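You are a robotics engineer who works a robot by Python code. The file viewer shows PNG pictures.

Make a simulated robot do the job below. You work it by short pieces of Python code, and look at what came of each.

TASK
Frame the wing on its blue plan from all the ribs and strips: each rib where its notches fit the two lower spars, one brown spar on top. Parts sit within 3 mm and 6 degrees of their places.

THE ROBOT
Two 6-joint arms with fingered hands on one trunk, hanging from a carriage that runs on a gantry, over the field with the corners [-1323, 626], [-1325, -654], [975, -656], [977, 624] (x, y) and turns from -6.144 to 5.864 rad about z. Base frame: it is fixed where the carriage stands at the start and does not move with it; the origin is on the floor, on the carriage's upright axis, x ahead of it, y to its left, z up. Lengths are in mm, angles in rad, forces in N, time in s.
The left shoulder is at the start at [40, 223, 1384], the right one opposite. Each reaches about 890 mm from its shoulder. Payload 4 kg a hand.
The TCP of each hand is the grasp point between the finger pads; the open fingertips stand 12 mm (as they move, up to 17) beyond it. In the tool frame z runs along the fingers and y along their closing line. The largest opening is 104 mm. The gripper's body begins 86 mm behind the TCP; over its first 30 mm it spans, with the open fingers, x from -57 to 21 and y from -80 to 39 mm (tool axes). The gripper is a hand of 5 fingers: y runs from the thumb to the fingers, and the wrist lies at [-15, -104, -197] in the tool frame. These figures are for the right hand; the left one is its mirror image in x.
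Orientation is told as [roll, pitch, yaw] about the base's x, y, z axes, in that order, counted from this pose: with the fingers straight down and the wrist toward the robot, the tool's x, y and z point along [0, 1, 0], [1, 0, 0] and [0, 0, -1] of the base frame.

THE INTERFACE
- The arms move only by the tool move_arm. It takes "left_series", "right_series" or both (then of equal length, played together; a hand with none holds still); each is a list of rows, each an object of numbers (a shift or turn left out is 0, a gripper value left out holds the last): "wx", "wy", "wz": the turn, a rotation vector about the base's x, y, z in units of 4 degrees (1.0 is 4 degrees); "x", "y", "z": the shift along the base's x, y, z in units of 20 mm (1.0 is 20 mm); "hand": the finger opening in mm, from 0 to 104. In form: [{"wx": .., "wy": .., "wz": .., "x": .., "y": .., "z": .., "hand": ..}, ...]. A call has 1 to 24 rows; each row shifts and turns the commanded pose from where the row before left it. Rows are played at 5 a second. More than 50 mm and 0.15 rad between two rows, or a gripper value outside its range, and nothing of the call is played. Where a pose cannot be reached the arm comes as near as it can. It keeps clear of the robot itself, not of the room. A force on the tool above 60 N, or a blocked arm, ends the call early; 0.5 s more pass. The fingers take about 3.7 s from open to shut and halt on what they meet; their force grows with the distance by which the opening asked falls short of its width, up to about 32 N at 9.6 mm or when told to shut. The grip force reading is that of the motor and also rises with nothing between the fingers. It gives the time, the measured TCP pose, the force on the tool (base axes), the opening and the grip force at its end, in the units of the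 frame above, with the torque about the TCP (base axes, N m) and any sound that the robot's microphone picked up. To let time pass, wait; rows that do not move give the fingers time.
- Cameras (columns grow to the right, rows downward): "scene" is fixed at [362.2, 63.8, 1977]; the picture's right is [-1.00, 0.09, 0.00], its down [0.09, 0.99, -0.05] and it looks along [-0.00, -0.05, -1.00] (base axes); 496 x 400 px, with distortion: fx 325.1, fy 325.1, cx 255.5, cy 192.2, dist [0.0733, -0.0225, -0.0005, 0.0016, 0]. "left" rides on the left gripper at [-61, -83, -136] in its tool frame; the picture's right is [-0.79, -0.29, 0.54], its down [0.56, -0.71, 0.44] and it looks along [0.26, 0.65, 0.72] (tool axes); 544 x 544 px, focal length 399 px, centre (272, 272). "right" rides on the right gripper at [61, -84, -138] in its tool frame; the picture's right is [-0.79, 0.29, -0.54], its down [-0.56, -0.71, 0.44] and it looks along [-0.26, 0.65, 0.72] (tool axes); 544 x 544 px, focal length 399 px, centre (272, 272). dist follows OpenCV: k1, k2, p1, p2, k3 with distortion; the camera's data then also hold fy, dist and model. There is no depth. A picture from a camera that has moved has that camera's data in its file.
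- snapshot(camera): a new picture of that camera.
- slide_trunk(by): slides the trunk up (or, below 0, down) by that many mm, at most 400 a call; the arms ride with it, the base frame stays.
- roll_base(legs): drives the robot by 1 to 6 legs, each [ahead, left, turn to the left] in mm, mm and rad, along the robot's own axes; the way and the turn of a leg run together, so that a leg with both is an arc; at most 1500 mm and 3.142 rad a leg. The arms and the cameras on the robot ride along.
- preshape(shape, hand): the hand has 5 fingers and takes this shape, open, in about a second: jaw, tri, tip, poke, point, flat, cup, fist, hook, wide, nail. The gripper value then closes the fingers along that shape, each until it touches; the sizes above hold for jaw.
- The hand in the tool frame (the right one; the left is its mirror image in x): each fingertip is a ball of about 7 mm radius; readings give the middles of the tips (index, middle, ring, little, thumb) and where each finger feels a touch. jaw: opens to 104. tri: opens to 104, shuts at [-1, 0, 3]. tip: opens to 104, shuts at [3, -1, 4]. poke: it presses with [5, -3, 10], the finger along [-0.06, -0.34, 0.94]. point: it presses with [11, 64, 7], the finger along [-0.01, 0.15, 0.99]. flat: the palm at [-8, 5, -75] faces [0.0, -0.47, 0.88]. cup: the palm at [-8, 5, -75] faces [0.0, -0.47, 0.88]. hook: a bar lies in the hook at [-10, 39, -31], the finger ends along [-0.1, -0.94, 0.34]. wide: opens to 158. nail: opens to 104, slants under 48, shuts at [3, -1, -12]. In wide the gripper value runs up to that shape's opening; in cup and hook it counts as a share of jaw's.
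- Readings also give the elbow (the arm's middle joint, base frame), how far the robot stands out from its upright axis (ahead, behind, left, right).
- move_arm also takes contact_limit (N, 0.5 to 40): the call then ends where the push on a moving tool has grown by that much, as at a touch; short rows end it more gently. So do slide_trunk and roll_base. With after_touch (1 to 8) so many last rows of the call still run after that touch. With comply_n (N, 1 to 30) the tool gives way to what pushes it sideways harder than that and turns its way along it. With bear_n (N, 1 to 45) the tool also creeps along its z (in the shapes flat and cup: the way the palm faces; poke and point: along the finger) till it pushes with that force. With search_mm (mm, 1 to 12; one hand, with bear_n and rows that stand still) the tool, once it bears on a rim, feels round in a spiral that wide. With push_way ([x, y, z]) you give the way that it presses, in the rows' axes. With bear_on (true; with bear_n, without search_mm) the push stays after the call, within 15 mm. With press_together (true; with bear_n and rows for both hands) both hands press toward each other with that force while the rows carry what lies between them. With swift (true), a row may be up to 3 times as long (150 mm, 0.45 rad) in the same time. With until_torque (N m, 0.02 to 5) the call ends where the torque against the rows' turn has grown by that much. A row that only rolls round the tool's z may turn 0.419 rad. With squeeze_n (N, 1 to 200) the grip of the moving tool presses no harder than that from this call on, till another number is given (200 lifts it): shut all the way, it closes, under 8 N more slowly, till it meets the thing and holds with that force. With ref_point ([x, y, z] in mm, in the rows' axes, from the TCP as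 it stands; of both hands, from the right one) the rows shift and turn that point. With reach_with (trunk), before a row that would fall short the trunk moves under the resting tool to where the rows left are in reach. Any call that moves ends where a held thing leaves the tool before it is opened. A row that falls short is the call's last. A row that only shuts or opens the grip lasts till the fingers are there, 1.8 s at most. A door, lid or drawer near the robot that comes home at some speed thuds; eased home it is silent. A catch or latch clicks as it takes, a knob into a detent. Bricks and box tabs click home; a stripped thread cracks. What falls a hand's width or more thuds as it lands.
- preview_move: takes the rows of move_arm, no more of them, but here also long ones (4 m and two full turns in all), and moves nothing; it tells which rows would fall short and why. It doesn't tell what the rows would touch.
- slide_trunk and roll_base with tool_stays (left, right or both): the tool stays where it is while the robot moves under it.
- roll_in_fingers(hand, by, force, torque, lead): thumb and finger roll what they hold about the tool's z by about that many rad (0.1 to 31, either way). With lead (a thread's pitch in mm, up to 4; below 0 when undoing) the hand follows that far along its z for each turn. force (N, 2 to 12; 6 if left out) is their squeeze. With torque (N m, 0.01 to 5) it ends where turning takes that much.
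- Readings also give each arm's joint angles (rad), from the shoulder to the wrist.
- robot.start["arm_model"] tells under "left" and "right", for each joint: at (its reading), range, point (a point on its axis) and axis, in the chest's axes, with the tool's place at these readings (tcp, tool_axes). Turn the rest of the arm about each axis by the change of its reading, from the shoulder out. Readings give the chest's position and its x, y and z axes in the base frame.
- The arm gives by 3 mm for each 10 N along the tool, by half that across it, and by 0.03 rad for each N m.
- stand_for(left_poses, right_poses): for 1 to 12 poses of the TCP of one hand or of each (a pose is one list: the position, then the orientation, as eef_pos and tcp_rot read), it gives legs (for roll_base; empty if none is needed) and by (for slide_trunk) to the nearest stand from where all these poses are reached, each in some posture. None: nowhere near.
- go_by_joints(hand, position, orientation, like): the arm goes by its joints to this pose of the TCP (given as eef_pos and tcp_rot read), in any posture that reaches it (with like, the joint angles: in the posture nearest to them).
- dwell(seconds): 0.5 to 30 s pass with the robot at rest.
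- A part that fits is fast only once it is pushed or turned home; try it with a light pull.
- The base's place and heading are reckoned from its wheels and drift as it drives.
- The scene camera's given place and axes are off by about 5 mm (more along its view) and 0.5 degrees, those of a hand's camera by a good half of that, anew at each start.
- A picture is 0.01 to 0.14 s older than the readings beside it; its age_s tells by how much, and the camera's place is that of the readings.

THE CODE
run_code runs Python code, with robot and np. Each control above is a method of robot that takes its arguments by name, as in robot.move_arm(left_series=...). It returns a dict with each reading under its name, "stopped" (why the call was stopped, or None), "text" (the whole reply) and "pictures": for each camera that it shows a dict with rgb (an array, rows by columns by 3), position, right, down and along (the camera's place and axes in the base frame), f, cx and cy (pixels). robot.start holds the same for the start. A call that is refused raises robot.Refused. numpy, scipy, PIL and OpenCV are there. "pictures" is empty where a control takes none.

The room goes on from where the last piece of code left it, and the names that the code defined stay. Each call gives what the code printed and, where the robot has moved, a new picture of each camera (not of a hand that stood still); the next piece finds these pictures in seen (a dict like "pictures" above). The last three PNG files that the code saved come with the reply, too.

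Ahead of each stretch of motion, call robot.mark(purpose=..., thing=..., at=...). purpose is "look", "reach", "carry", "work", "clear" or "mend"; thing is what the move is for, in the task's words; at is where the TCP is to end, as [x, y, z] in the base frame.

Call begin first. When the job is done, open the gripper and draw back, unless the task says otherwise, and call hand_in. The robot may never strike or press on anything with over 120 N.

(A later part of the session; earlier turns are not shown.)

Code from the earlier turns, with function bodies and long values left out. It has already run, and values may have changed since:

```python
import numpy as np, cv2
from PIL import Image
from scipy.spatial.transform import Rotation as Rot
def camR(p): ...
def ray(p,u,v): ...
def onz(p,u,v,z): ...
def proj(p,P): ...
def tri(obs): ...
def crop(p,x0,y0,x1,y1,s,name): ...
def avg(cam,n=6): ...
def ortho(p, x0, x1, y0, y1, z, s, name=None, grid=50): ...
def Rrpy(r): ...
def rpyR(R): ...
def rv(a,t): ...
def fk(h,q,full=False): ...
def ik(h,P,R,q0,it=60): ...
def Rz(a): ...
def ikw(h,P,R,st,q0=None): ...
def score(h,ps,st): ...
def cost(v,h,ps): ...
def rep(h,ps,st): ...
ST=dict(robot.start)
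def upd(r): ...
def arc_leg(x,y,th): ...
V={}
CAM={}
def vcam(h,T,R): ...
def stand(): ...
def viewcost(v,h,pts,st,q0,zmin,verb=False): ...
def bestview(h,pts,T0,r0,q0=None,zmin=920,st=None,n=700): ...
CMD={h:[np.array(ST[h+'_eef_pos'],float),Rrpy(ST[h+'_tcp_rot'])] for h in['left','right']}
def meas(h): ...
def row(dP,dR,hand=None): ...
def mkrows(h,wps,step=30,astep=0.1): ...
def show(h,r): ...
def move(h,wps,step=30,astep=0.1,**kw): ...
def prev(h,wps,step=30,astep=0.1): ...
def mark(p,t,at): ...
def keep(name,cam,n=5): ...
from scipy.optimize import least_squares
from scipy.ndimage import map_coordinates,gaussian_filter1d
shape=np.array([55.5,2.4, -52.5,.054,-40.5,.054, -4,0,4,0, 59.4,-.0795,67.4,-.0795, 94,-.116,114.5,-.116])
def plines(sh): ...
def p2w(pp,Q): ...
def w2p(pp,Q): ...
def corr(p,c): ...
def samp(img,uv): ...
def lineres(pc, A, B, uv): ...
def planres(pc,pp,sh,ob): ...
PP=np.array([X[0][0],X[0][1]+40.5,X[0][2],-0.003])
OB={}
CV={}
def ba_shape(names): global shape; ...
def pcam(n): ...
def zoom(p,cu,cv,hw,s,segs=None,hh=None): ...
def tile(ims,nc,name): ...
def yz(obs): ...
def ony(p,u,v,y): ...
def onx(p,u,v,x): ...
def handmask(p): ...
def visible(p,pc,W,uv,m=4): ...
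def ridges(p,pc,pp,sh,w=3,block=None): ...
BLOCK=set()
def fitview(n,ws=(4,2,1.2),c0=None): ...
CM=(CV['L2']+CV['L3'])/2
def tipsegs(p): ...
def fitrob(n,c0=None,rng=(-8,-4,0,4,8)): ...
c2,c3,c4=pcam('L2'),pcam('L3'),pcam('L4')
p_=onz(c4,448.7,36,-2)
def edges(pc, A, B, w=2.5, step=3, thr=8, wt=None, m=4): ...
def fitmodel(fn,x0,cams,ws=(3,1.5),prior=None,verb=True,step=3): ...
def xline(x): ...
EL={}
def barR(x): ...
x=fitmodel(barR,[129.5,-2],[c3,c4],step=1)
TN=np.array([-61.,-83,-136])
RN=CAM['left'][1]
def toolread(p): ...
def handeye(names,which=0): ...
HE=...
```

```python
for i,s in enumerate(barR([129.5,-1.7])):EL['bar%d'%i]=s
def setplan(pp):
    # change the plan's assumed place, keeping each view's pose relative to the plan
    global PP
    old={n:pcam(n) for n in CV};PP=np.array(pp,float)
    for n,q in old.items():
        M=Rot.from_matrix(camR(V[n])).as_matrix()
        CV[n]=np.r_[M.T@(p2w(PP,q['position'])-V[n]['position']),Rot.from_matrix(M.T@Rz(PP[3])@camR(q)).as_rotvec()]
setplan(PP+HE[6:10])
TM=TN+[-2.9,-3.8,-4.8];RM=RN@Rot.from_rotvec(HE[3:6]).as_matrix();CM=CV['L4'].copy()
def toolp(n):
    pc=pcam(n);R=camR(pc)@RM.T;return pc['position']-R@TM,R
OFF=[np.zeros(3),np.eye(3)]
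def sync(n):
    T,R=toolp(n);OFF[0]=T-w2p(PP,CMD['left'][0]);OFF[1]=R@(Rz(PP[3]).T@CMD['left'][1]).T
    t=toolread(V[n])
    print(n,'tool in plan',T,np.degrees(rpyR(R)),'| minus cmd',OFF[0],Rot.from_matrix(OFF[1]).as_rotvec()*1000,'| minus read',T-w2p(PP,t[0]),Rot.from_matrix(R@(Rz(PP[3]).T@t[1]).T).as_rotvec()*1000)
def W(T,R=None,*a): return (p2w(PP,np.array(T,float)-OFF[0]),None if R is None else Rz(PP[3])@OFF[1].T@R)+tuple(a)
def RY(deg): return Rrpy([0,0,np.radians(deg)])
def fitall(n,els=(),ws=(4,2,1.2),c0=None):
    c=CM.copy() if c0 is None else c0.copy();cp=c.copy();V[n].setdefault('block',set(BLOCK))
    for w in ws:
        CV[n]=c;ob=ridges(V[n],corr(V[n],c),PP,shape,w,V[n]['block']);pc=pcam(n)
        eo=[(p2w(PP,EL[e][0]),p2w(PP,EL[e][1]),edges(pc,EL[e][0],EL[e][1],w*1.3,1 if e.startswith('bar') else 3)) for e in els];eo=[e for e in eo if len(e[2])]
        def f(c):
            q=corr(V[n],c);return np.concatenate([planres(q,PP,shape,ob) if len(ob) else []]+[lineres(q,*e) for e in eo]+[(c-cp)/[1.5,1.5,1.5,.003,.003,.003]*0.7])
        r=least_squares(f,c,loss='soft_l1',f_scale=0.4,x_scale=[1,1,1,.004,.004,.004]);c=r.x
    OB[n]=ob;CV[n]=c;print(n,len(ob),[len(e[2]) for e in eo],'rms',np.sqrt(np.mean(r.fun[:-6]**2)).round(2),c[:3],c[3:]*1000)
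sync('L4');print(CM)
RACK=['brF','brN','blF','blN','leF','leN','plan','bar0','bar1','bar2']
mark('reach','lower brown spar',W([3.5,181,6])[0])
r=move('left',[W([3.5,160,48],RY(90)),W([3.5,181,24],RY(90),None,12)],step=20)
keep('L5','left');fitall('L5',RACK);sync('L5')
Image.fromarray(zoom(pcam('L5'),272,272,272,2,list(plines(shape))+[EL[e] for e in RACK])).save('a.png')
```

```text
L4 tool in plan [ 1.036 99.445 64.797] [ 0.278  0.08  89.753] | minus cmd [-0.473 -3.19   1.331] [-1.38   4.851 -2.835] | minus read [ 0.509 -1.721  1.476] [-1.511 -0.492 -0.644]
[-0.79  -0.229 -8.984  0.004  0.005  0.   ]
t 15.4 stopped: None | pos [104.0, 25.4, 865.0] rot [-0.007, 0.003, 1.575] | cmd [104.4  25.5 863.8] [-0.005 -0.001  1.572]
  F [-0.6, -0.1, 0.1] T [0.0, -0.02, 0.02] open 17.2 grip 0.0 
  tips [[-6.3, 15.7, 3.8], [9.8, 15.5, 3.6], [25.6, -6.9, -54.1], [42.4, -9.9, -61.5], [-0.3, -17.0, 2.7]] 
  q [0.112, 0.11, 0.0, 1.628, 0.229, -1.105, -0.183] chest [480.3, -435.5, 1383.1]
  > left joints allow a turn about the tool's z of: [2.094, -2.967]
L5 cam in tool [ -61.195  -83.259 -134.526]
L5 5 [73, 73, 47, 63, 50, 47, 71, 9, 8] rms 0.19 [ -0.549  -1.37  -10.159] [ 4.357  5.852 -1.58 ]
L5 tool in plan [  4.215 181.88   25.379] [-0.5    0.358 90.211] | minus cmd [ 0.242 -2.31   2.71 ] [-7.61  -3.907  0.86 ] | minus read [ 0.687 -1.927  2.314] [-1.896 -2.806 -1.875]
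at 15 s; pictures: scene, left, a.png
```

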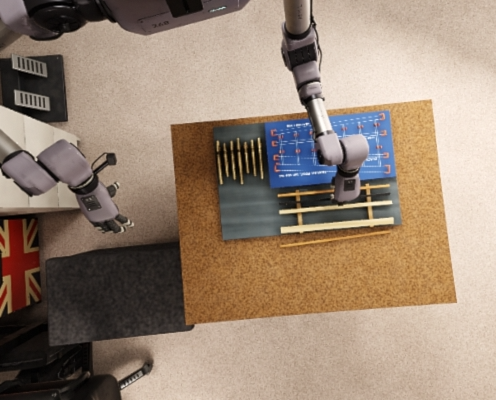

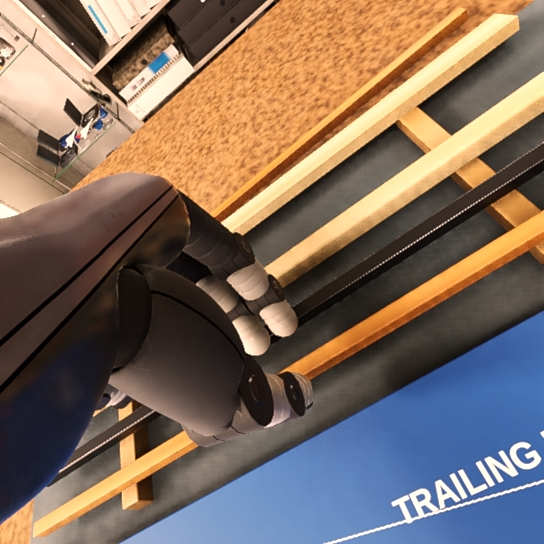

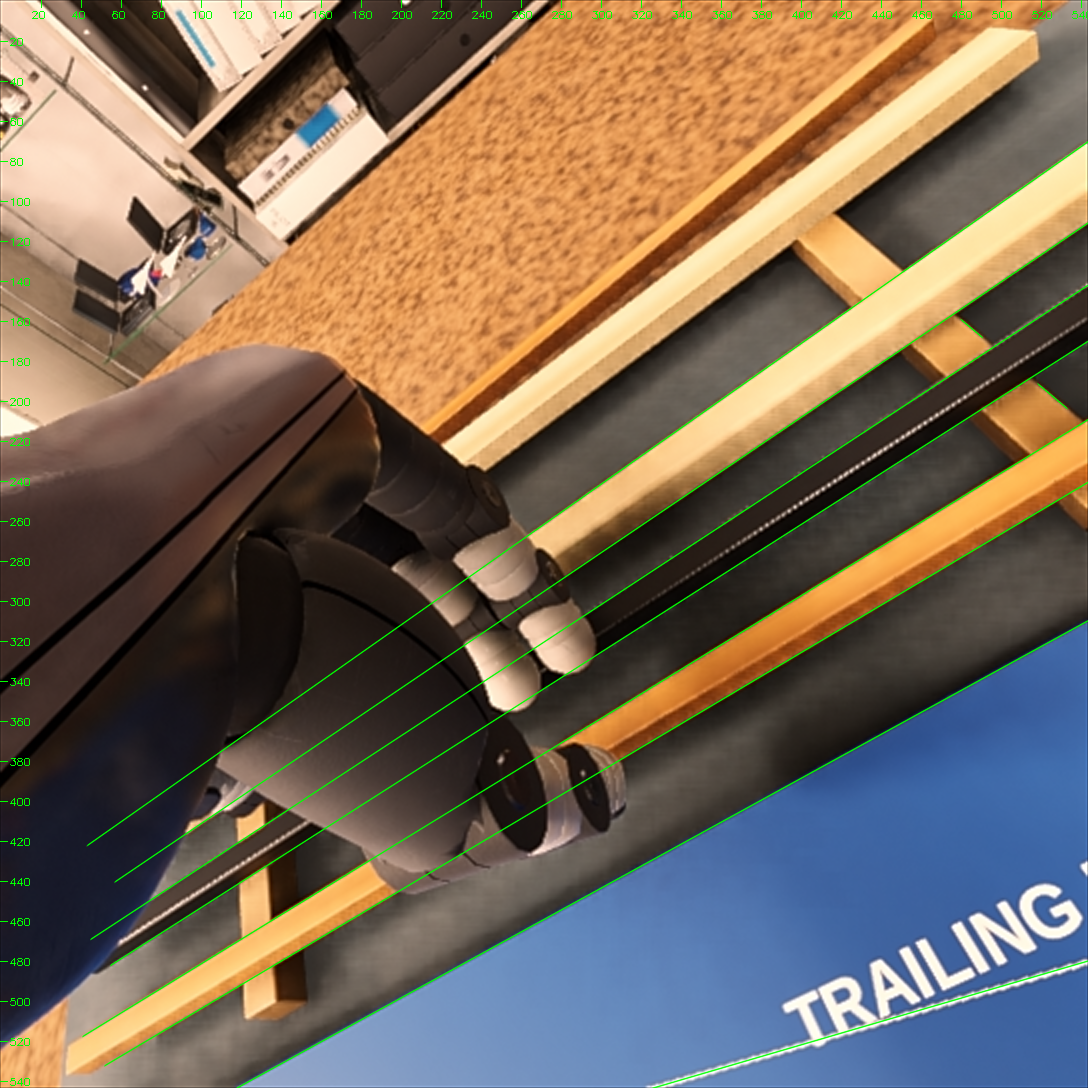

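```python
CM=CV['L5'].copy()
r=move('left',[W([3.5,181.2,6.3],RY(90),None,6)])
keep('L6','left');fitall('L6',RACK);sync('L6')
T,R=toolp('L6')
if abs(T[1]-181.2)<1.3 and abs(T[2]-6.3)<1.3:
    r=upd(robot.move_arm(left_series=[{'hand':0},{'hand':0}],squeeze_n=8));show('left',r)
    keep('L7','left');fitall('L7',RACK[2:]);sync('L7')
    Image.fromarray(zoom(pcam('L7'),272,272,272,2,[EL[e] for e in RACK])).save('a.png')
```

```text
t 16.7 stopped: None | pos [101.6, 25.9, 849.7] rot [0.005, -0.02, 1.573] | cmd [103.7  24.8 844.7] [ 0.004 -0.008  1.568]
  F [0.9, -0.9, 7.8] T [0.26, 0.11, -0.07] open 17.2 grip 0.0 
  tips [[-6.3, 15.7, 3.8], [9.8, 14.4, 3.1], [25.6, -6.9, -54.1], [42.4, -9.9, -61.5], [-0.3, -17.0, 2.7]] 
  q [0.101, 0.105, 0.0, 1.585, 0.227, -1.031, -0.201] chest [480.3, -435.2, 1383.2]
  > left_touch: [-, [9.8, 28.8, 1.3], -, -, -]
  > left joints allow a turn about the tool's z of: [1.92, -2.793]
L6 cam in tool [ -62.84   -80.958 -135.262]
L6 5 [71, 74, 17, 3, 48, 42, 70, 9, 8] rms 0.31 [ -0.701   0.013 -10.443] [ 2.919  6.813 -1.179]
L6 tool in plan [  2.806 183.092  10.114] [ 0.091 -0.801 90.15 ] | minus cmd [-0.452 -0.418  6.524] [ 6.367 -2.318  3.463] | minus read [ 0.787 -2.285  2.063] [-4.182 -3.632 -1.445]
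at 17 s; pictures: scene, left
```

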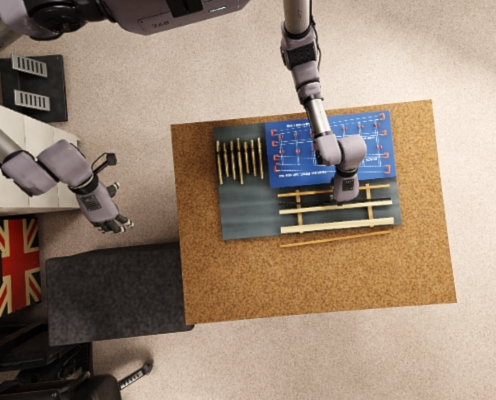

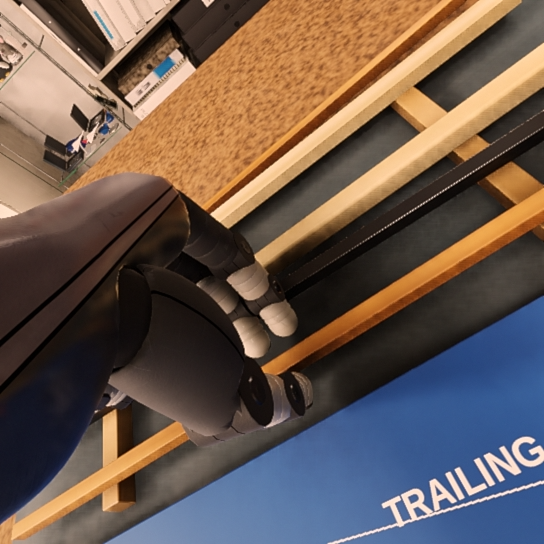

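```python
def strip(x,w=8,h=7,hf=None,L=185):
    # x: centre x,y, bottom z, yaw, pitch ; outline as seen from the near side
    R=Rz(x[3])@rv([0,1,0],-x[4]);c=np.array(x[:3]);hf=hf or h
    return [(c+R@[-L,w/2,hf],c+R@[L,w/2,hf]),(c+R@[-L,-w/2,0],c+R@[L,-w/2,0])]
fitall('L6',['brF','brN','leF','leN','plan','bar0','bar1','bar2']);sync('L6');c6=pcam('L6')
for y0 in(211,213):
    xb=fitmodel(lambda x:strip([3,x[0],-1.8,x[1],0]),[y0,0],[c6],ws=(6,3,1.5))
xs=fitmodel(lambda x:strip([3,x[0],-1.8,x[1],0],h=x[2]),[181,0,7],[c6],ws=(4,1.5))
Image.fromarray(zoom(c6,272,272,272,2.4,strip([3,xb[0],-1.8,xb[1],0])+strip([3,xs[0],-1.8,xs[1],0]))).save('a.png')
```

```text
L6 5 [71, 74, 48, 42, 70, 9, 8] rms 0.22 [ -0.668   0.063 -10.403] [ 3.179  6.796 -1.239]
L6 tool in plan [  2.816 183.114  10.059] [ 0.085 -0.814 90.144] | minus cmd [-0.441 -0.397  6.469] [ 6.598 -2.418  3.37 ] | minus read [ 0.797 -2.264  2.009] [-3.951 -3.732 -1.539]
  fit [218.226  -0.042] n [35, 35] med 0.2
  fit [218.269  -0.043] n [38, 37] med 0.25
  fit [181.197   0.      7.145] n [71, 73] med 0.1
at 17 s; pictures: a.png
```

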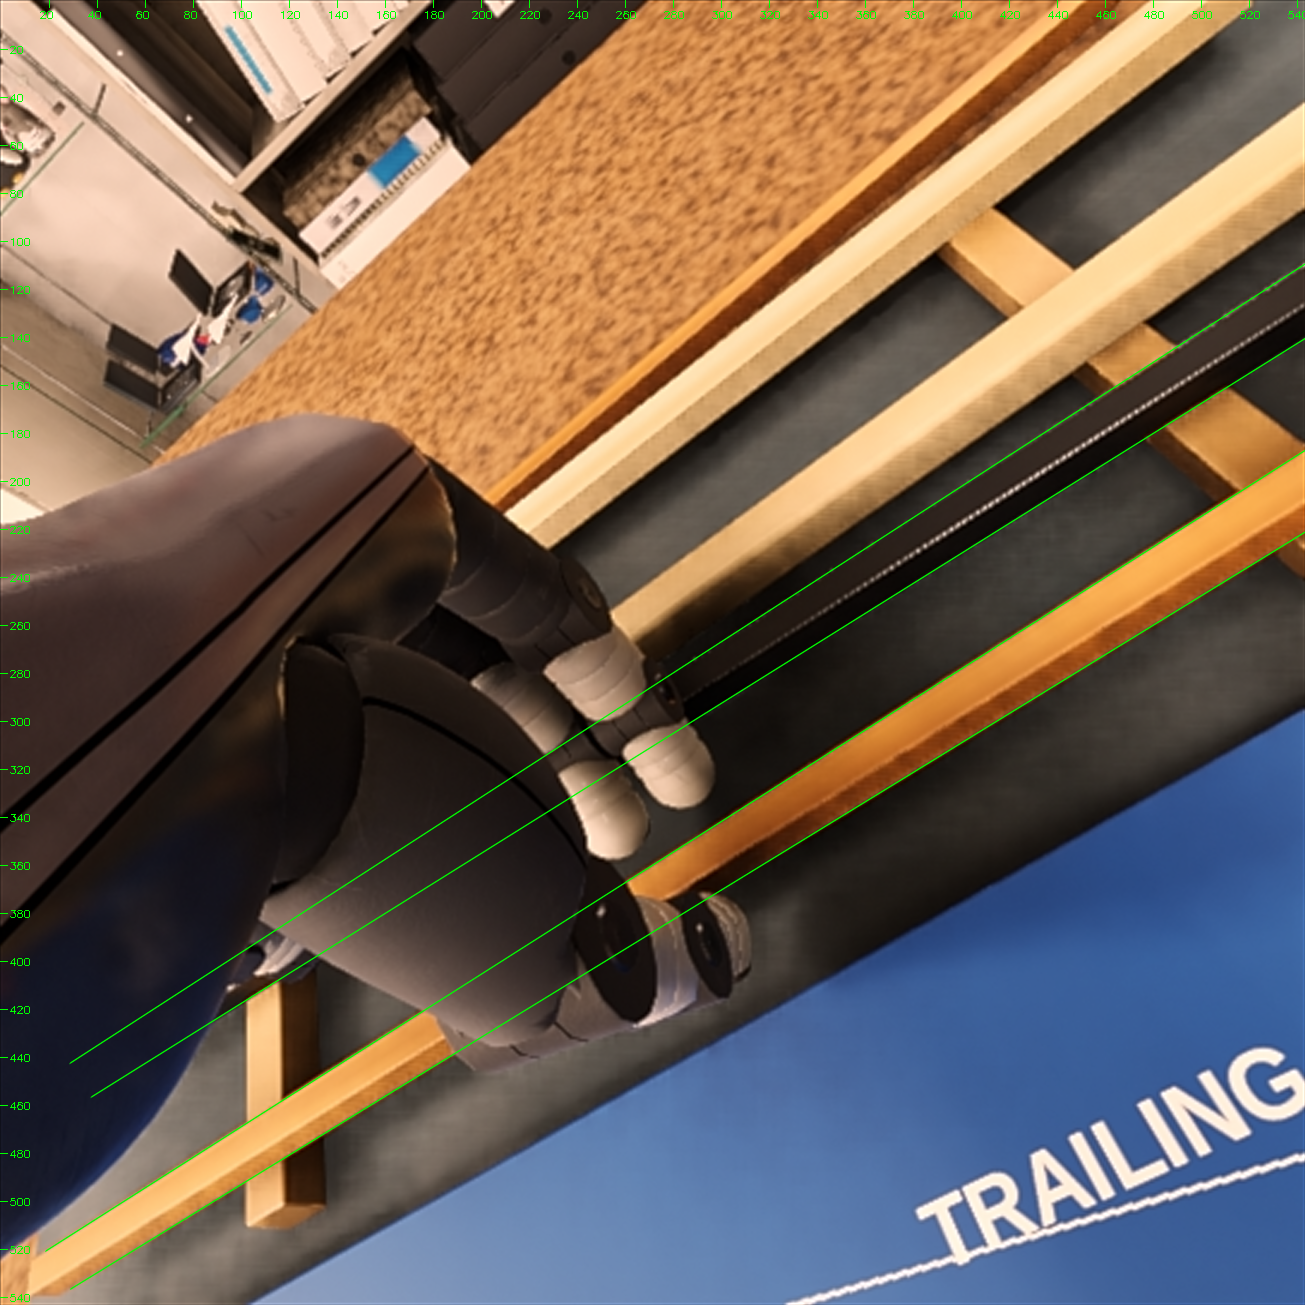

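```python
names=['L2','L3','L4']
def f(x):
    o=[]
    for k,n in enumerate(names):
        q=corr(V[n],x[4+6*k:10+6*k]);q['f']=x[0];q['cx']=x[1];q['cy']=x[2];ob=OB[n].copy();d=ob[:,1:]-x[1:3];ob[:,1:]+=d*x[3]*(d**2).sum(1)[:,None]/400**2
        o.append(planres(q,PP,shape,ob))
    return np.concatenate(o)
r_=least_squares(f,np.r_[398.7,272,272,0,np.concatenate([CV[n] for n in names])],loss='soft_l1',f_scale=0.3,x_scale='jac')
print(r_.x[:4],np.sqrt(np.mean(r_.fun**2)));print(r_.x[4:].reshape(-1,6)*[1,1,1,1e3,1e3,1e3])
T,R=toolp('L6');print('touch point by my mount',T+R@[9.8,28.8,1.3])
```

```text
[397.223 272.884 272.468   0.002] 0.1294315551141404
[[ 2.087 -1.223 -7.387  4.06   0.229 -1.261]
 [ 1.333 -0.865 -8.136  6.912  1.174 -0.713]
 [-0.857 -0.138 -7.958  3.307  7.148 -0.092]]
touch point by my mount [ -7.058 211.904   9.183]
at 17 s; pictures: none, as the robot has not moved
```

```python
TM=TN+[-4.3,-5.8,-7.7]
sync('L4');sync('L5');OFF[1]=Rot.from_rotvec([-.004,-.003,0]).as_matrix()
mark('reach','lower brown spar',W([3.5,181,6.3])[0])
r=move('left',[W([3.5,180.7,6.5],RY(90),None),W([3.5,180.7,6.5],RY(90),0),W([3.5,180.7,6.5],RY(90),0)],squeeze_n=8)
RACK=['leF','leN','plan','bar0','bar1','bar2']
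keep('L7','left');fitall('L7',RACK);sync('L7');c7=pcam('L7')
xs=fitmodel(lambda x:strip([3,x[0],-1.8,x[1],0],h=x[2]),[181,0,7],[c7],ws=(5,3,1.5))
Image.fromarray(zoom(c7,272,272,272,2,[EL[e] for e in RACK]+strip([3,xs[0],-1.8,xs[1],0]))).save('a.png')
```

```text
L4 tool in plan [ -0.369 101.447  61.901] [ 0.278  0.08  89.753] | minus cmd [ -3.627 -82.064  58.311] [-8.999  0.96  -3.434] | minus read [-0.896  0.281 -1.42 ] [-1.511 -0.492 -0.644]
L5 tool in plan [  2.833 183.856  22.455] [-0.5    0.358 90.211] | minus cmd [-0.425  0.346 18.864] [-13.84  -12.664   4.555] | minus read [-0.695  0.05  -0.611] [-1.896 -2.806 -1.875]
t 18.6 stopped: None | pos [100.7, 20.6, 840.6] rot [0.005, 0.001, 1.574] | cmd [104.4  21.6 828.8] [ 0.003 -0.004  1.569]
  F [1.3, -11.3, 26.8] T [-0.47, -0.09, -0.04] open 4.9 grip 7.9 
  tips [[-6.1, 3.2, 1.2], [10.5, 8.0, 0.8], [25.4, -7.0, -63.7], [42.1, -10.0, -67.6], [0.6, -9.7, 3.2]] 
  q [0.098, 0.105, 0.0, 1.566, 0.223, -1.026, -0.206] chest [479.7, -435.6, 1383.2]
  > left_mean force: [0.77, -11.22, 25.45]
  > left_touch: [-, -, -, -, [-2.9, -13.7, 11.2]]
  > right_mean force: [-0.22, 0.08, 0.19]
  > left joints allow a turn about the tool's z of: [1.92, -2.618]
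L7 cam in tool [ -61.858  -82.936 -135.528]
L7 13 [47, 60, 9, 4] rms 0.24 [  8.285   5.376 -11.28 ] [ 41.698 -43.948 -10.506]
L7 tool in plan [  0.392 179.373  -1.06 ] [ 1.206 -3.251 90.578] | minus cmd [-3.533 -0.981 11.304] [52.646 18.303 10.639] | minus read [-0.196  0.119 -0.264] [58.294 15.666  5.85 ]
  fit [181.709  -0.02    6.967] n [3, 7] med 0.45
at 19 s; pictures: scene, left, a.png
```

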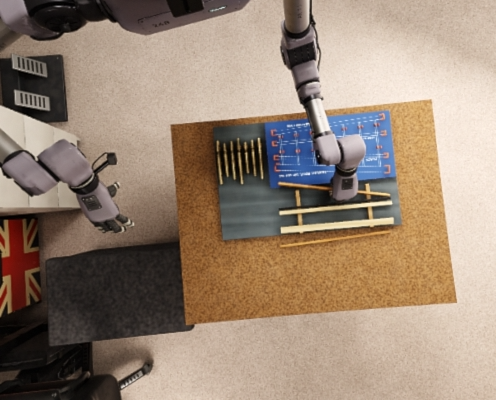

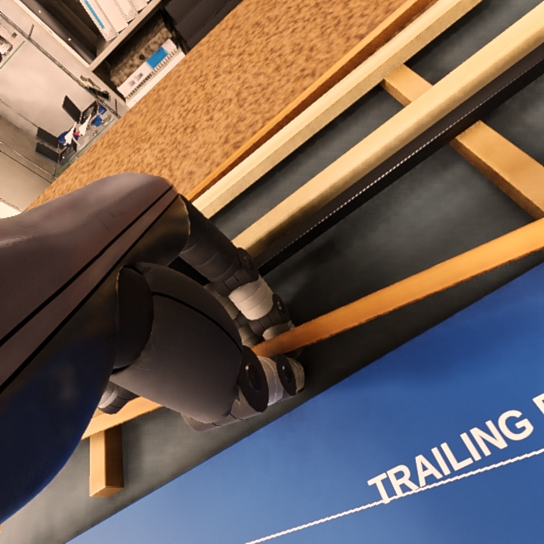

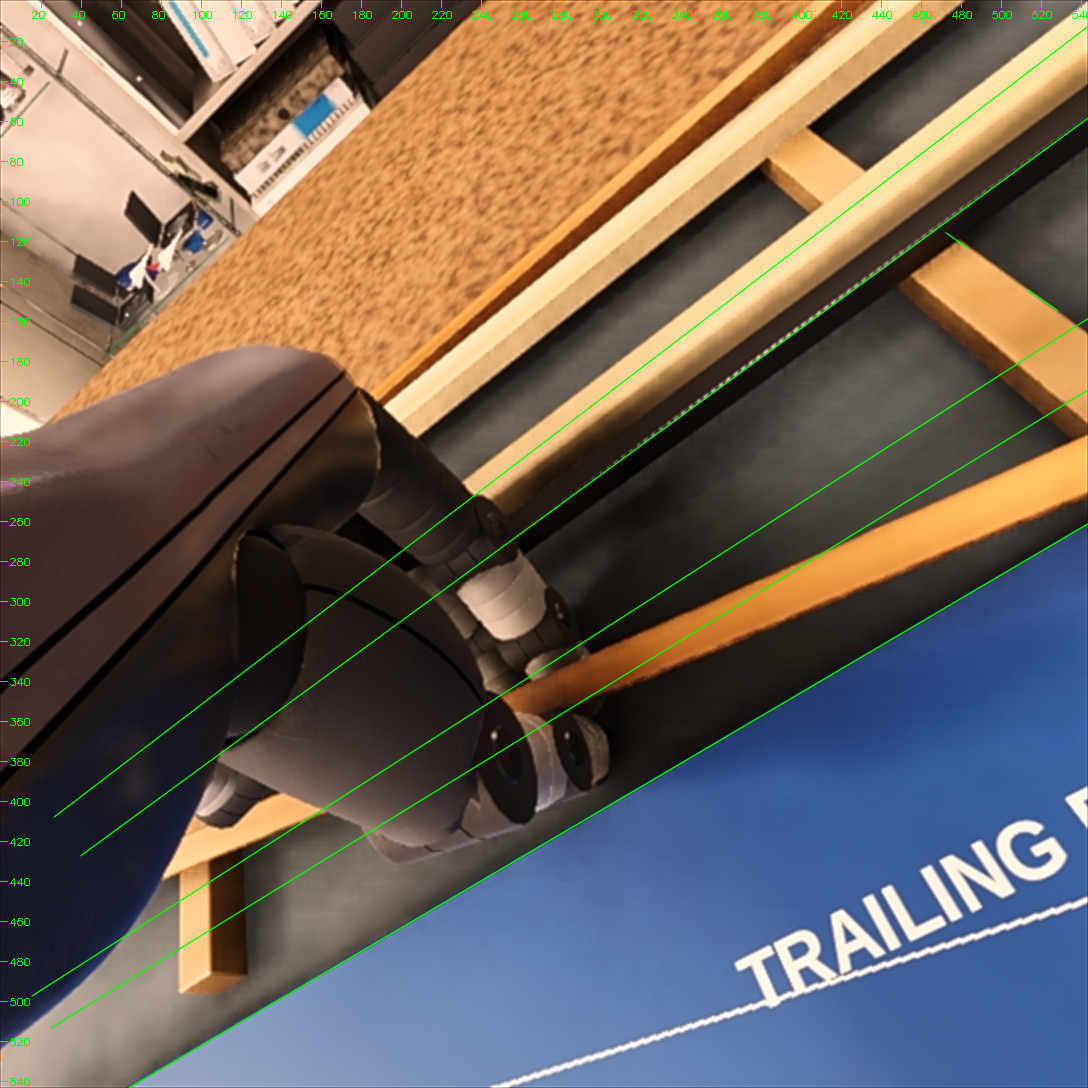

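```python
def keep(name,cam,n=5):
    p=avg(cam,n); p['cam']=cam
    if cam!='scene':
        p['T']=np.array(ST[cam+'_eef_pos'],float);p['R']=Rrpy(ST[cam+'_tcp_rot']);p['tips']=np.array(ST[cam+'_fingertips']);p['cmd']=[CMD[cam][0].copy(),CMD[cam][1].copy()]
    V[name]=p;return p
V['L7']['cmd']=[c.copy() for c in CMD['left']]
def sync(n,use=True):
    T,R=toolp(n);c=V[n]['cmd'];o=[T-w2p(PP,c[0]),R@(Rz(PP[3]).T@c[1]).T];t=toolread(V[n])
    print(n,'tool in plan',T,np.degrees(rpyR(R)),'| minus cmd',o[0],Rot.from_matrix(o[1]).as_rotvec()*1000,'| minus read',T-w2p(PP,t[0]),Rot.from_matrix(R@(Rz(PP[3]).T@t[1]).T).as_rotvec()*1000)
    if use:
        assert np.linalg.norm(o[0])<4.5 and Rot.from_matrix(o[1]).magnitude()<0.025,'offset too large'
        OFF[:]=o
OFF[:]=[np.array([-1.,0,0]),np.eye(3)]
fitall('L7',['plan','bar1','bar2'],ws=(3,1.5));sync('L7',False);c7=pcam('L7')
keep('S3','scene',8)
# the scene camera, fitted to the plan by its red clips and the rack
Image.fromarray(np.vstack([ortho(V['S3'],-160,340,-60,230,845,2.6),ortho(V['S2'],-160,340,-60,230,845,2.6)])).save('o.png')
Image.fromarray(zoom(c7,300,340,70,8)).save('a.png')
for z in(5,7,9):print(z,onz(c7,543,217.5,z),onz(c7,300,325,z),onz(c7,140,397.5,z))
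```

```text
L7 14 [61, 9, 2] rms 0.17 [ 0.153 -0.369 -9.66 ] [ 4.608  6.297 -0.577]
L7 tool in plan [  0.165 178.995  -2.045] [ 0.173  0.186 90.103] | minus cmd [-3.76  -1.359 10.319] [-7.239  0.012  1.808] | minus read [-0.423 -0.259 -1.249] [-1.56  -2.791 -2.847]
5 [113.585 163.622   5.   ] [ 19.93  180.409   5.   ] [-74.124 196.338   5.   ]
7 [112.89  162.556   7.   ] [ 20.604 179.098   7.   ] [-72.073 194.795   7.   ]
9 [112.195 161.491   9.   ] [ 21.279 177.787   9.   ] [-70.023 193.251   9.   ]
at 19 s; pictures: o.png, a.png
```

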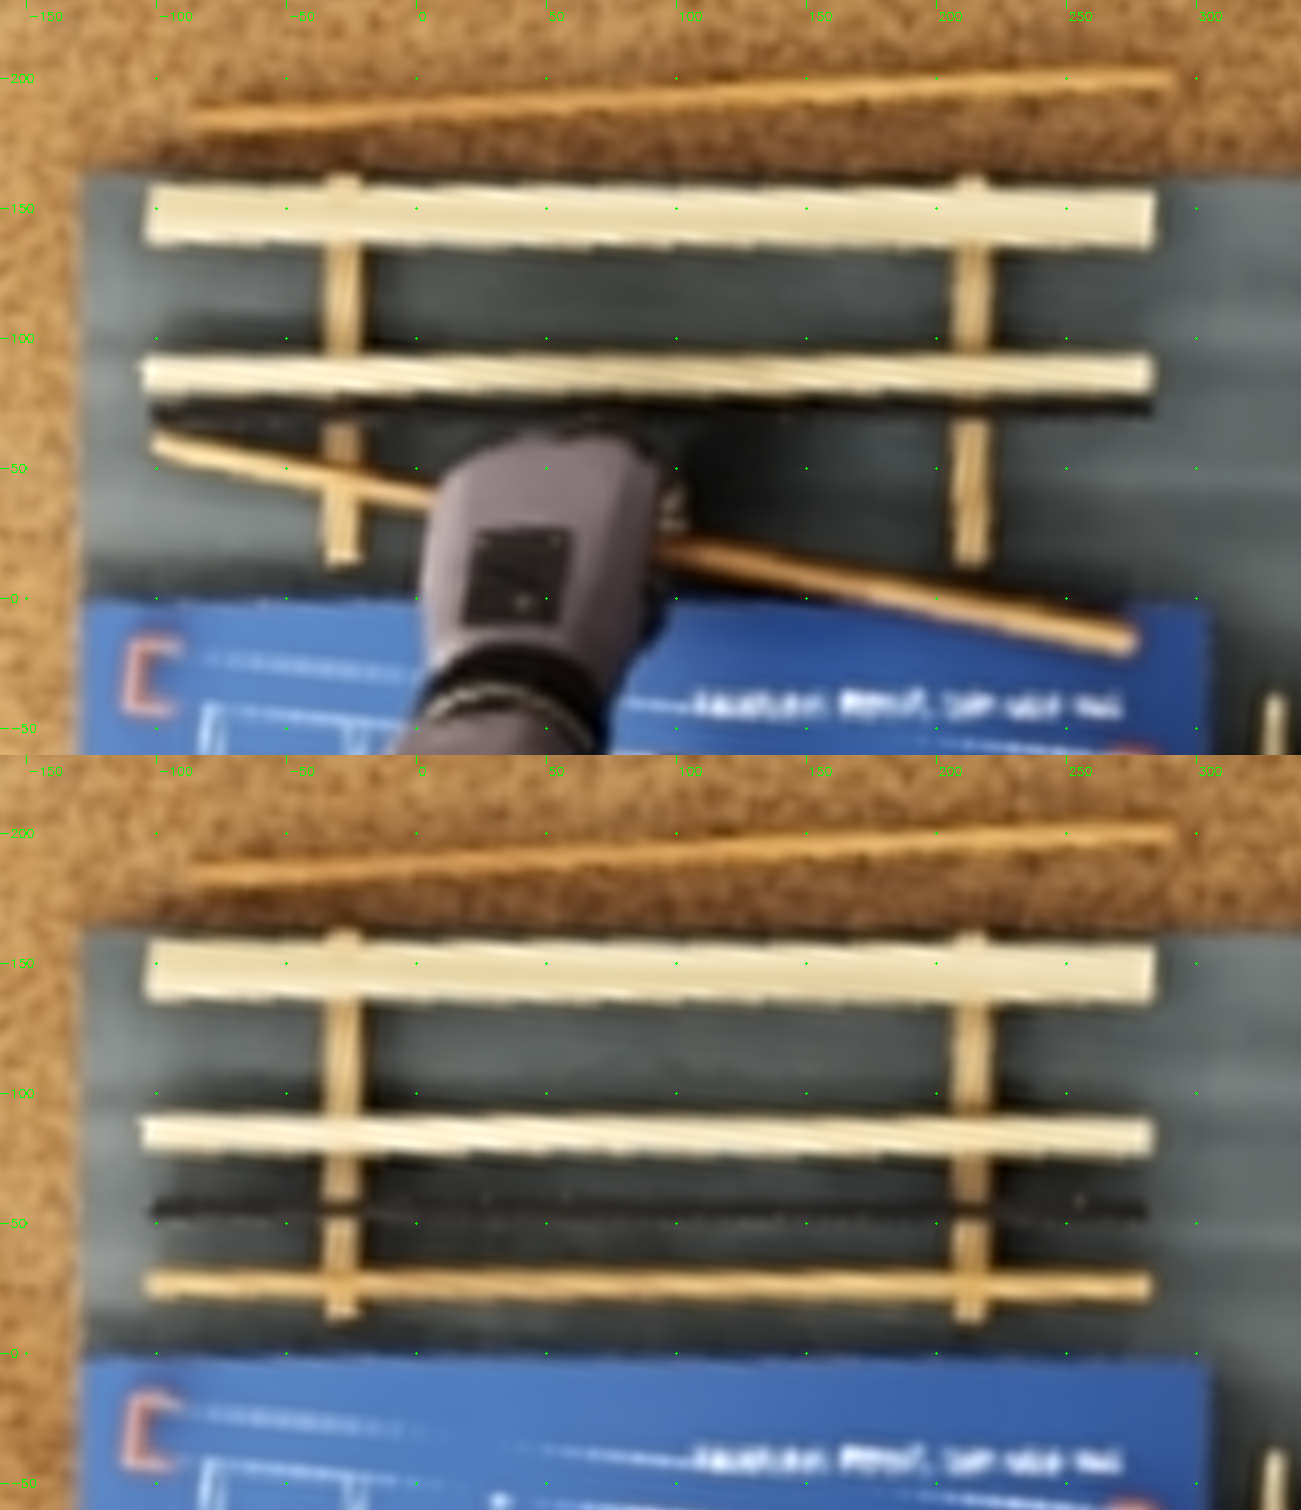

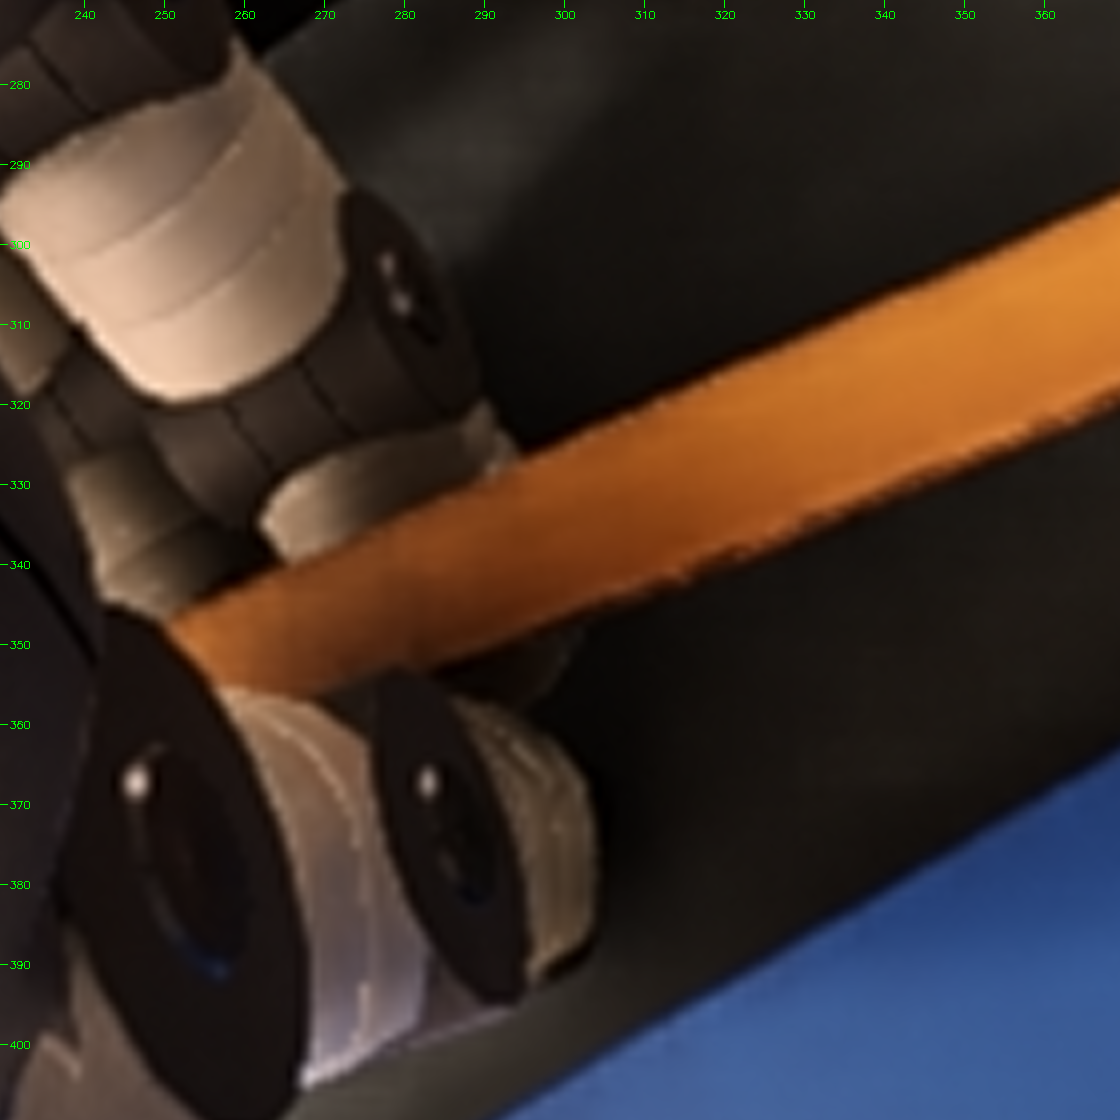

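```python
w=W([1,179.5,0.5],RY(90));print('delta',w[0]-CMD['left'][0])
assert 10<(w[0]-CMD['left'][0])[2]<15
mark('mend','lower brown spar',w[0])
r=move('left',[w,w+(20,),w+(20,)],step=8)
keep('L8','left');fitall('L8',['plan','bar1','bar2'],ws=(3,1.5));sync('L8');c8=pcam('L8')
Image.fromarray(zoom(c8,272,272,272,2.4)).save('a.png')
```

```text
delta [-1.926 -0.851 12.864]
t 20.3 stopped: None | pos [101.4, 21.6, 842.6] rot [0.003, -0.004, 1.574] | cmd [102.4  20.8 841.7] [0.    0.    1.569]
  F [-0.4, 2.7, 0.3] T [-0.02, 0.03, 0.04] open 20.1 grip 0.0 
  tips [[-8.4, 17.4, 4.4], [9.6, 16.8, 3.7], [26.9, -7.1, -54.6], [41.8, -10.3, -61.6], [0.1, -16.5, 1.9]] 
  q [0.096, 0.108, 0.0, 1.576, 0.229, -1.035, -0.202] chest [480.3, -435.2, 1383.1]
  > left_mean force: [-0.23, 1.59, 0.02]
  > left_touch: [-, -, -, -, [0.1, -26.1, -0.5]]
  > right_mean force: [-0.07, -0.01, 0.25]
  > left joints allow a turn about the tool's z of: [1.92, -2.793]
L8 13 [61, 9, 3] rms 0.23 [  1.512  -0.753 -10.798] [ 3.733  6.074 -2.488]
L8 tool in plan [  1.36  179.356   0.284] [ 0.063  0.037 90.131] | minus cmd [-0.64  -0.144 -0.216] [-0.652  1.104  2.286] | minus read [ 0.59  -1.074 -0.996] [-2.801 -3.165 -1.643]
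at 20 s; pictures: scene, left, a.png
```

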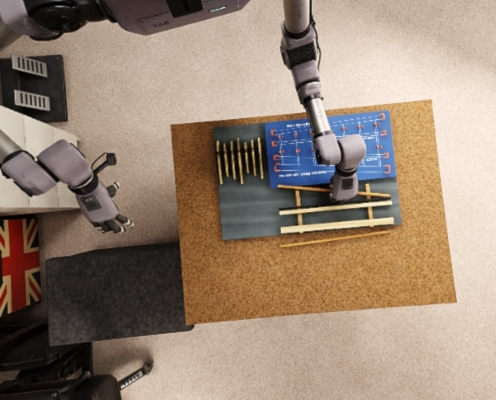

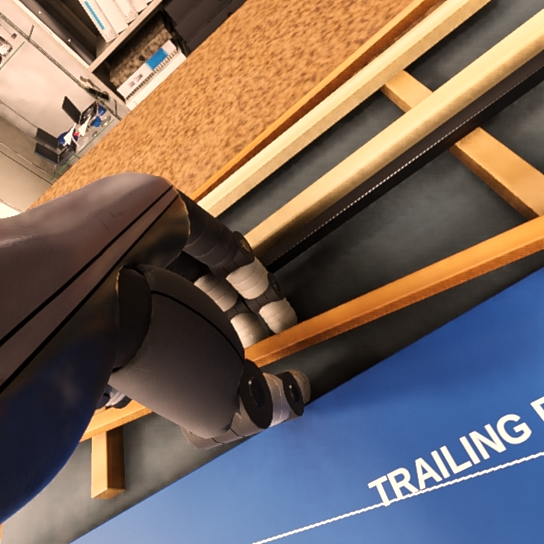

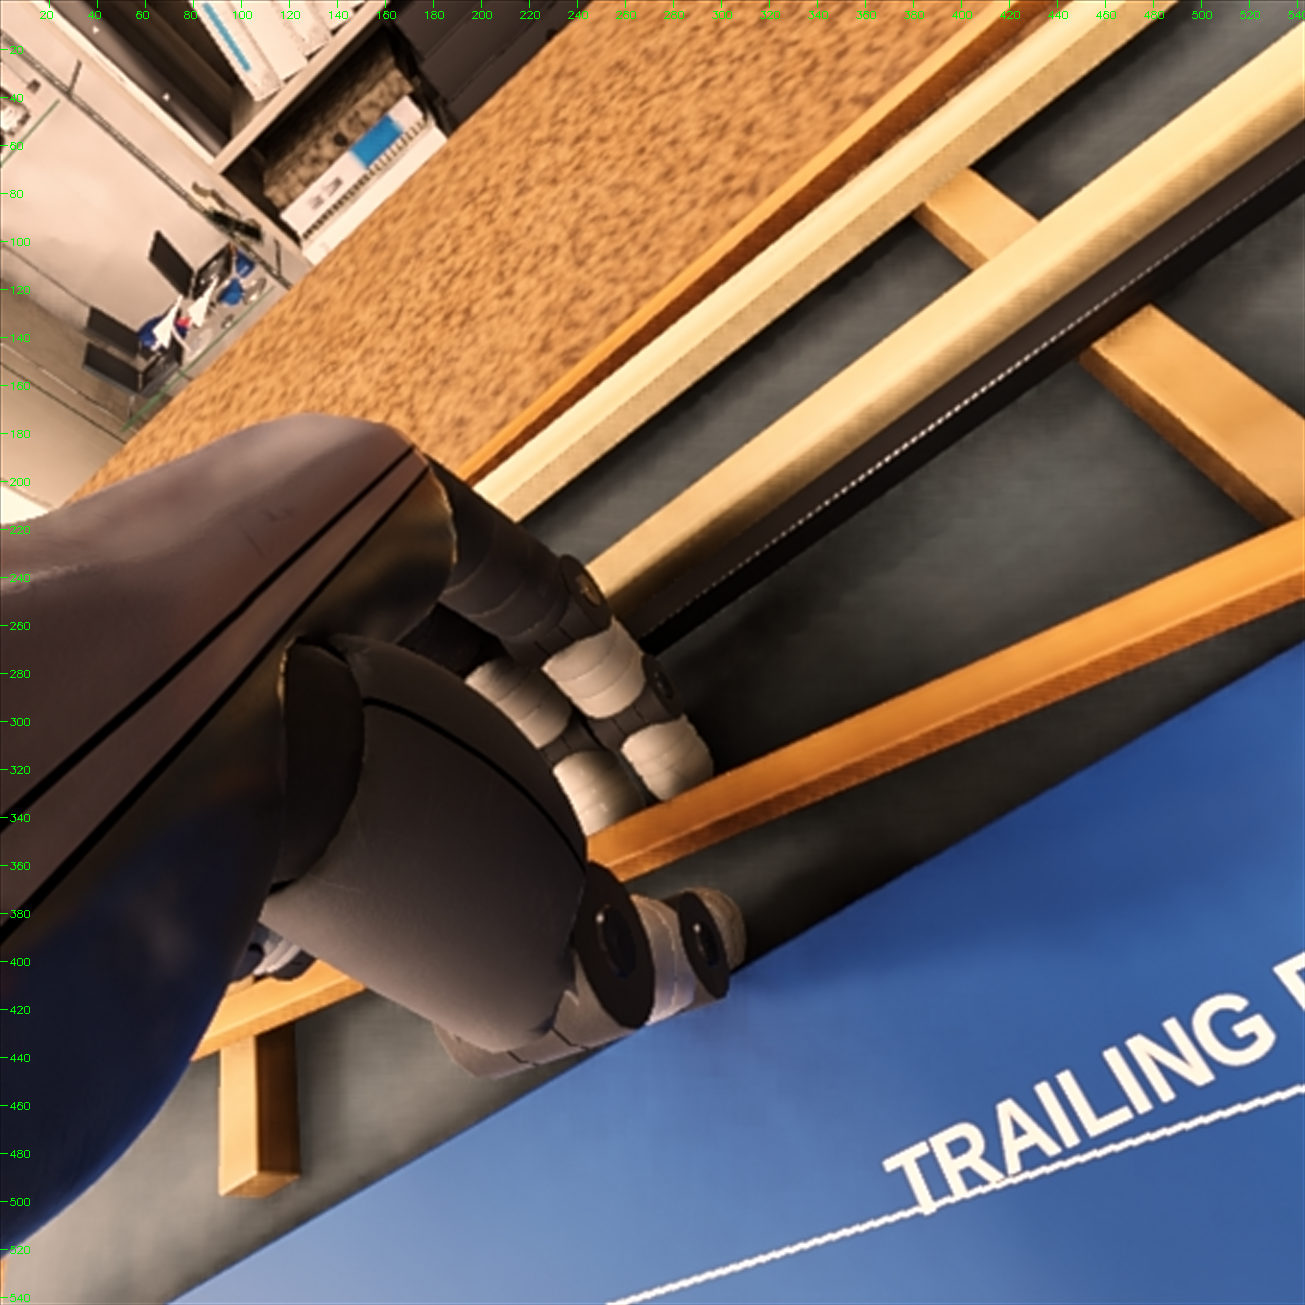

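```python
def strip3(x,w=8,h=7,hf=None,L=185):
    R=Rz(x[3])@rv([0,1,0],-x[4]);c=np.array(x[:3]);hf=hf or h
    if len(x)>5:R=R@rv([1,0,0],x[5])
    return [(c+R@[-L,a_,b_],c+R@[L,a_,b_]) for a_,b_ in[(w/2,hf),(-w/2,0),(-w/2,h)]]
print(onz(c8,543,215,6),onz(c8,300,322,5.5),onz(c8,137,401,5.2))
xs=fitmodel(lambda x:strip3([3,x[0],x[4],x[1],x[5]],w=x[2],h=x[3]),[180,-.165,8,7,-1.5,0],[c8],ws=(4,2,1.5),prior=[9,1,9,9,.05,.0005])
S=strip3([3,xs[0],xs[4],xs[1],xs[5]],xs[2],xs[3])
Image.fromarray(zoom(c8,272,272,272,2,S)).save('a.png')
keep('S4','scene',8)
Image.fromarray(np.vstack([ortho(V['S4'],-160,340,-60,130,845,2.6)])).save('o.png')
```

```text
[115.904 165.623   6.   ] [ 21.01  183.271   5.5  ] [-77.303 197.429   5.2  ]
  fit [181.89   -0.175   8.041   7.276  -1.5    -0.   ] n [31, 37, 30] med 0.07
at 20 s; pictures: a.png, o.png
```

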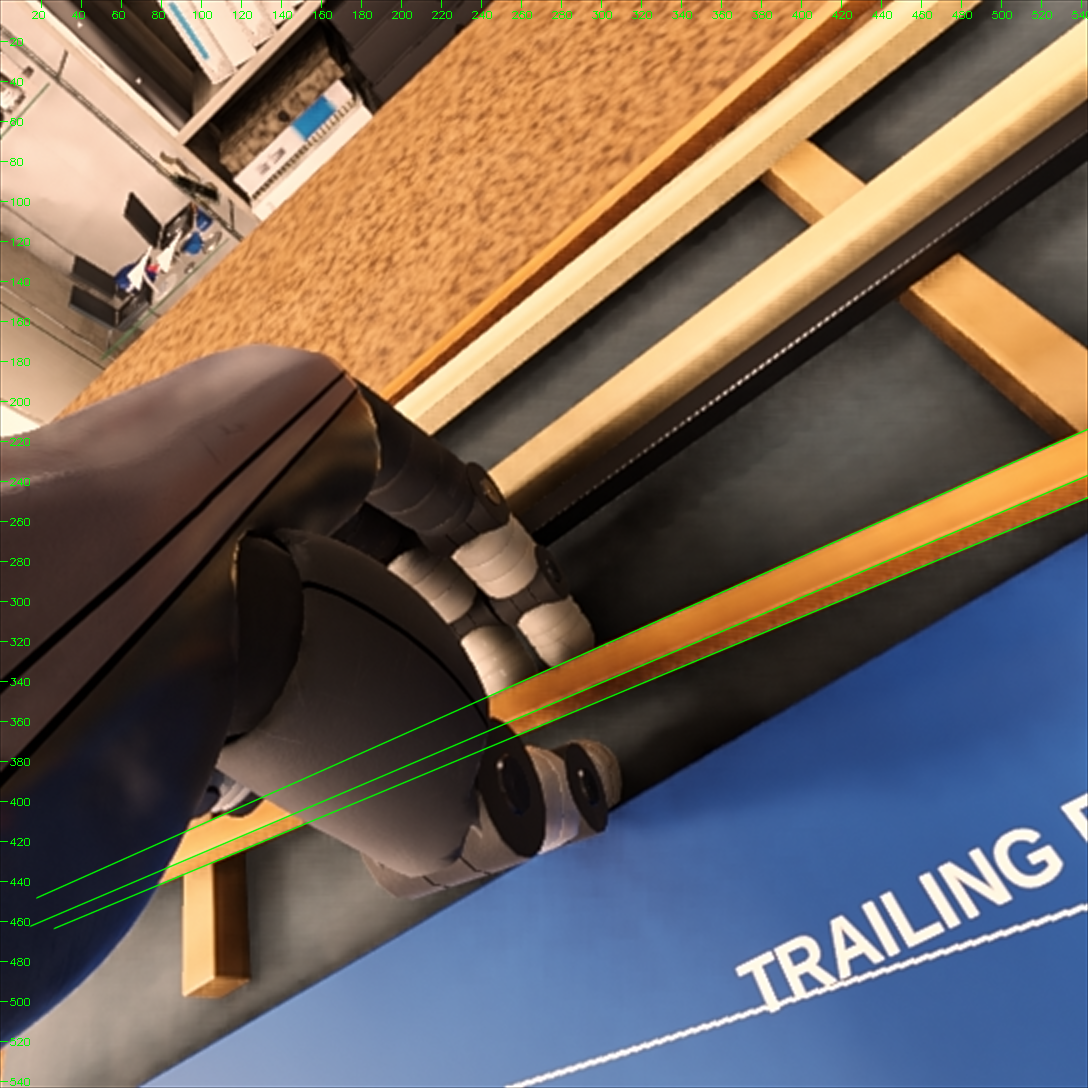

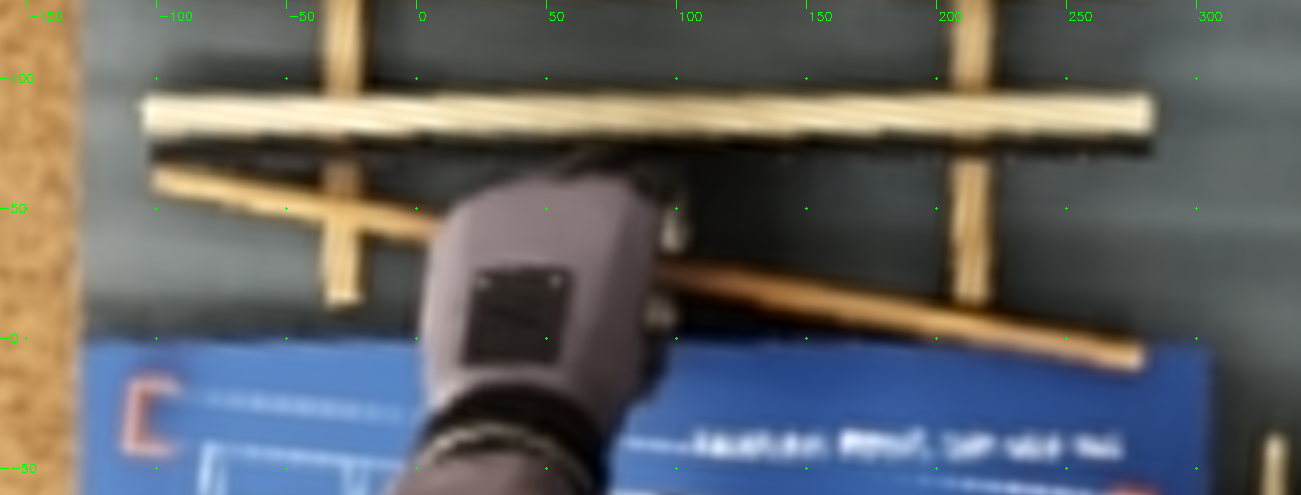

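```python
TM=TN+[-4.5,-6.2,-8.3];sync('L8')
def go(wps,maxd=None,**kw):
    P=CMD['left'][0]
    for w in wps: print('  to plan',w2p(PP,w[0]).round(1),'delta',(w[0]-P).round(1));P=w[0]
    if maxd: assert np.linalg.norm(wps[-1][0]-CMD['left'][0])<maxd
    return move('left',wps,**kw)
w=W([2.7,181.5,6.9],RY(79.8))
mark('mend','lower brown spar',w[0])
r=go([w,w+(0,),w+(0,)],maxd=10,astep=0.07,squeeze_n=8)
keep('L9','left');fitall('L9',['plan','bar1','bar2'],ws=(3,1.5));sync('L9');c9=pcam('L9')
xs=fitmodel(lambda x:strip3([2,x[0],x[1],x[2],x[3],x[4]],h=7.2),[181.6,-1.1,-.179,.0077,0],[c9],ws=(6,3,1.5),prior=[9,.1,1,.0005,1])
Image.fromarray(zoom(c9,272,272,272,2,strip3([2,*xs],h=7.2))).save('a.png')
```

```text
L8 tool in plan [  1.159 179.756  -0.316] [ 0.063  0.037 90.131] | minus cmd [-0.841  0.256 -0.816] [-0.652  1.104  2.286] | minus read [ 0.389 -0.674 -1.596] [-2.801 -3.165 -1.643]
  to plan [  3.5 181.2   7.7] delta [1.5 1.7 7.2]
  to plan [  3.5 181.2   7.7] delta [0. 0. 0.]
  to plan [  3.5 181.2   7.7] delta [0. 0. 0.]
t 23.0 stopped: None | pos [102.5, 22.0, 849.9] rot [0.0, -0.002, 1.389] | cmd [104.   22.5 848.9] [-0.001 -0.001  1.389]
  F [-1.4, 0.3, -0.6] T [0.0, 0.02, 0.01] open 3.2 grip 7.4 
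  tips [[-5.9, 9.1, 4.3], [10.0, 9.0, 4.7], [25.5, -6.9, -62.3], [42.1, -9.1, -67.0], [-0.5, -10.2, 3.3]] 
  q [0.12, 0.157, 0.0, 1.583, 0.398, -1.098, -0.4] chest [480.4, -435.4, 1383.1]
  > left_mean force: [0.31, -0.19, 0.02]
  > left_touch: [[-7.0, 4.5, 2.9], [10.1, 3.0, 3.3], -, -, [-0.2, -4.4, 3.1]]
  > right_mean force: [-0.01, -0.01, 0.04]
  > left joints allow a turn about the tool's z of: [1.745, -2.967]
L9 21 [61, 9, 4] rms 0.29 [ 1.103 -1.063 -9.322] [4.135 5.145 0.546]
L9 tool in plan [  2.509 181.341   6.12 ] [-0.072  0.128 79.651] | minus cmd [-1.032  0.097 -1.596] [-3.075  0.278 -0.318] | minus read [ 0.217  0.638 -2.293] [-2.809 -1.095 -1.591]
  fit [182.063  -1.099  -0.168   0.008  -0.131] n [19, 40, 31] med 0.66
at 23 s; pictures: scene, left, a.png
```

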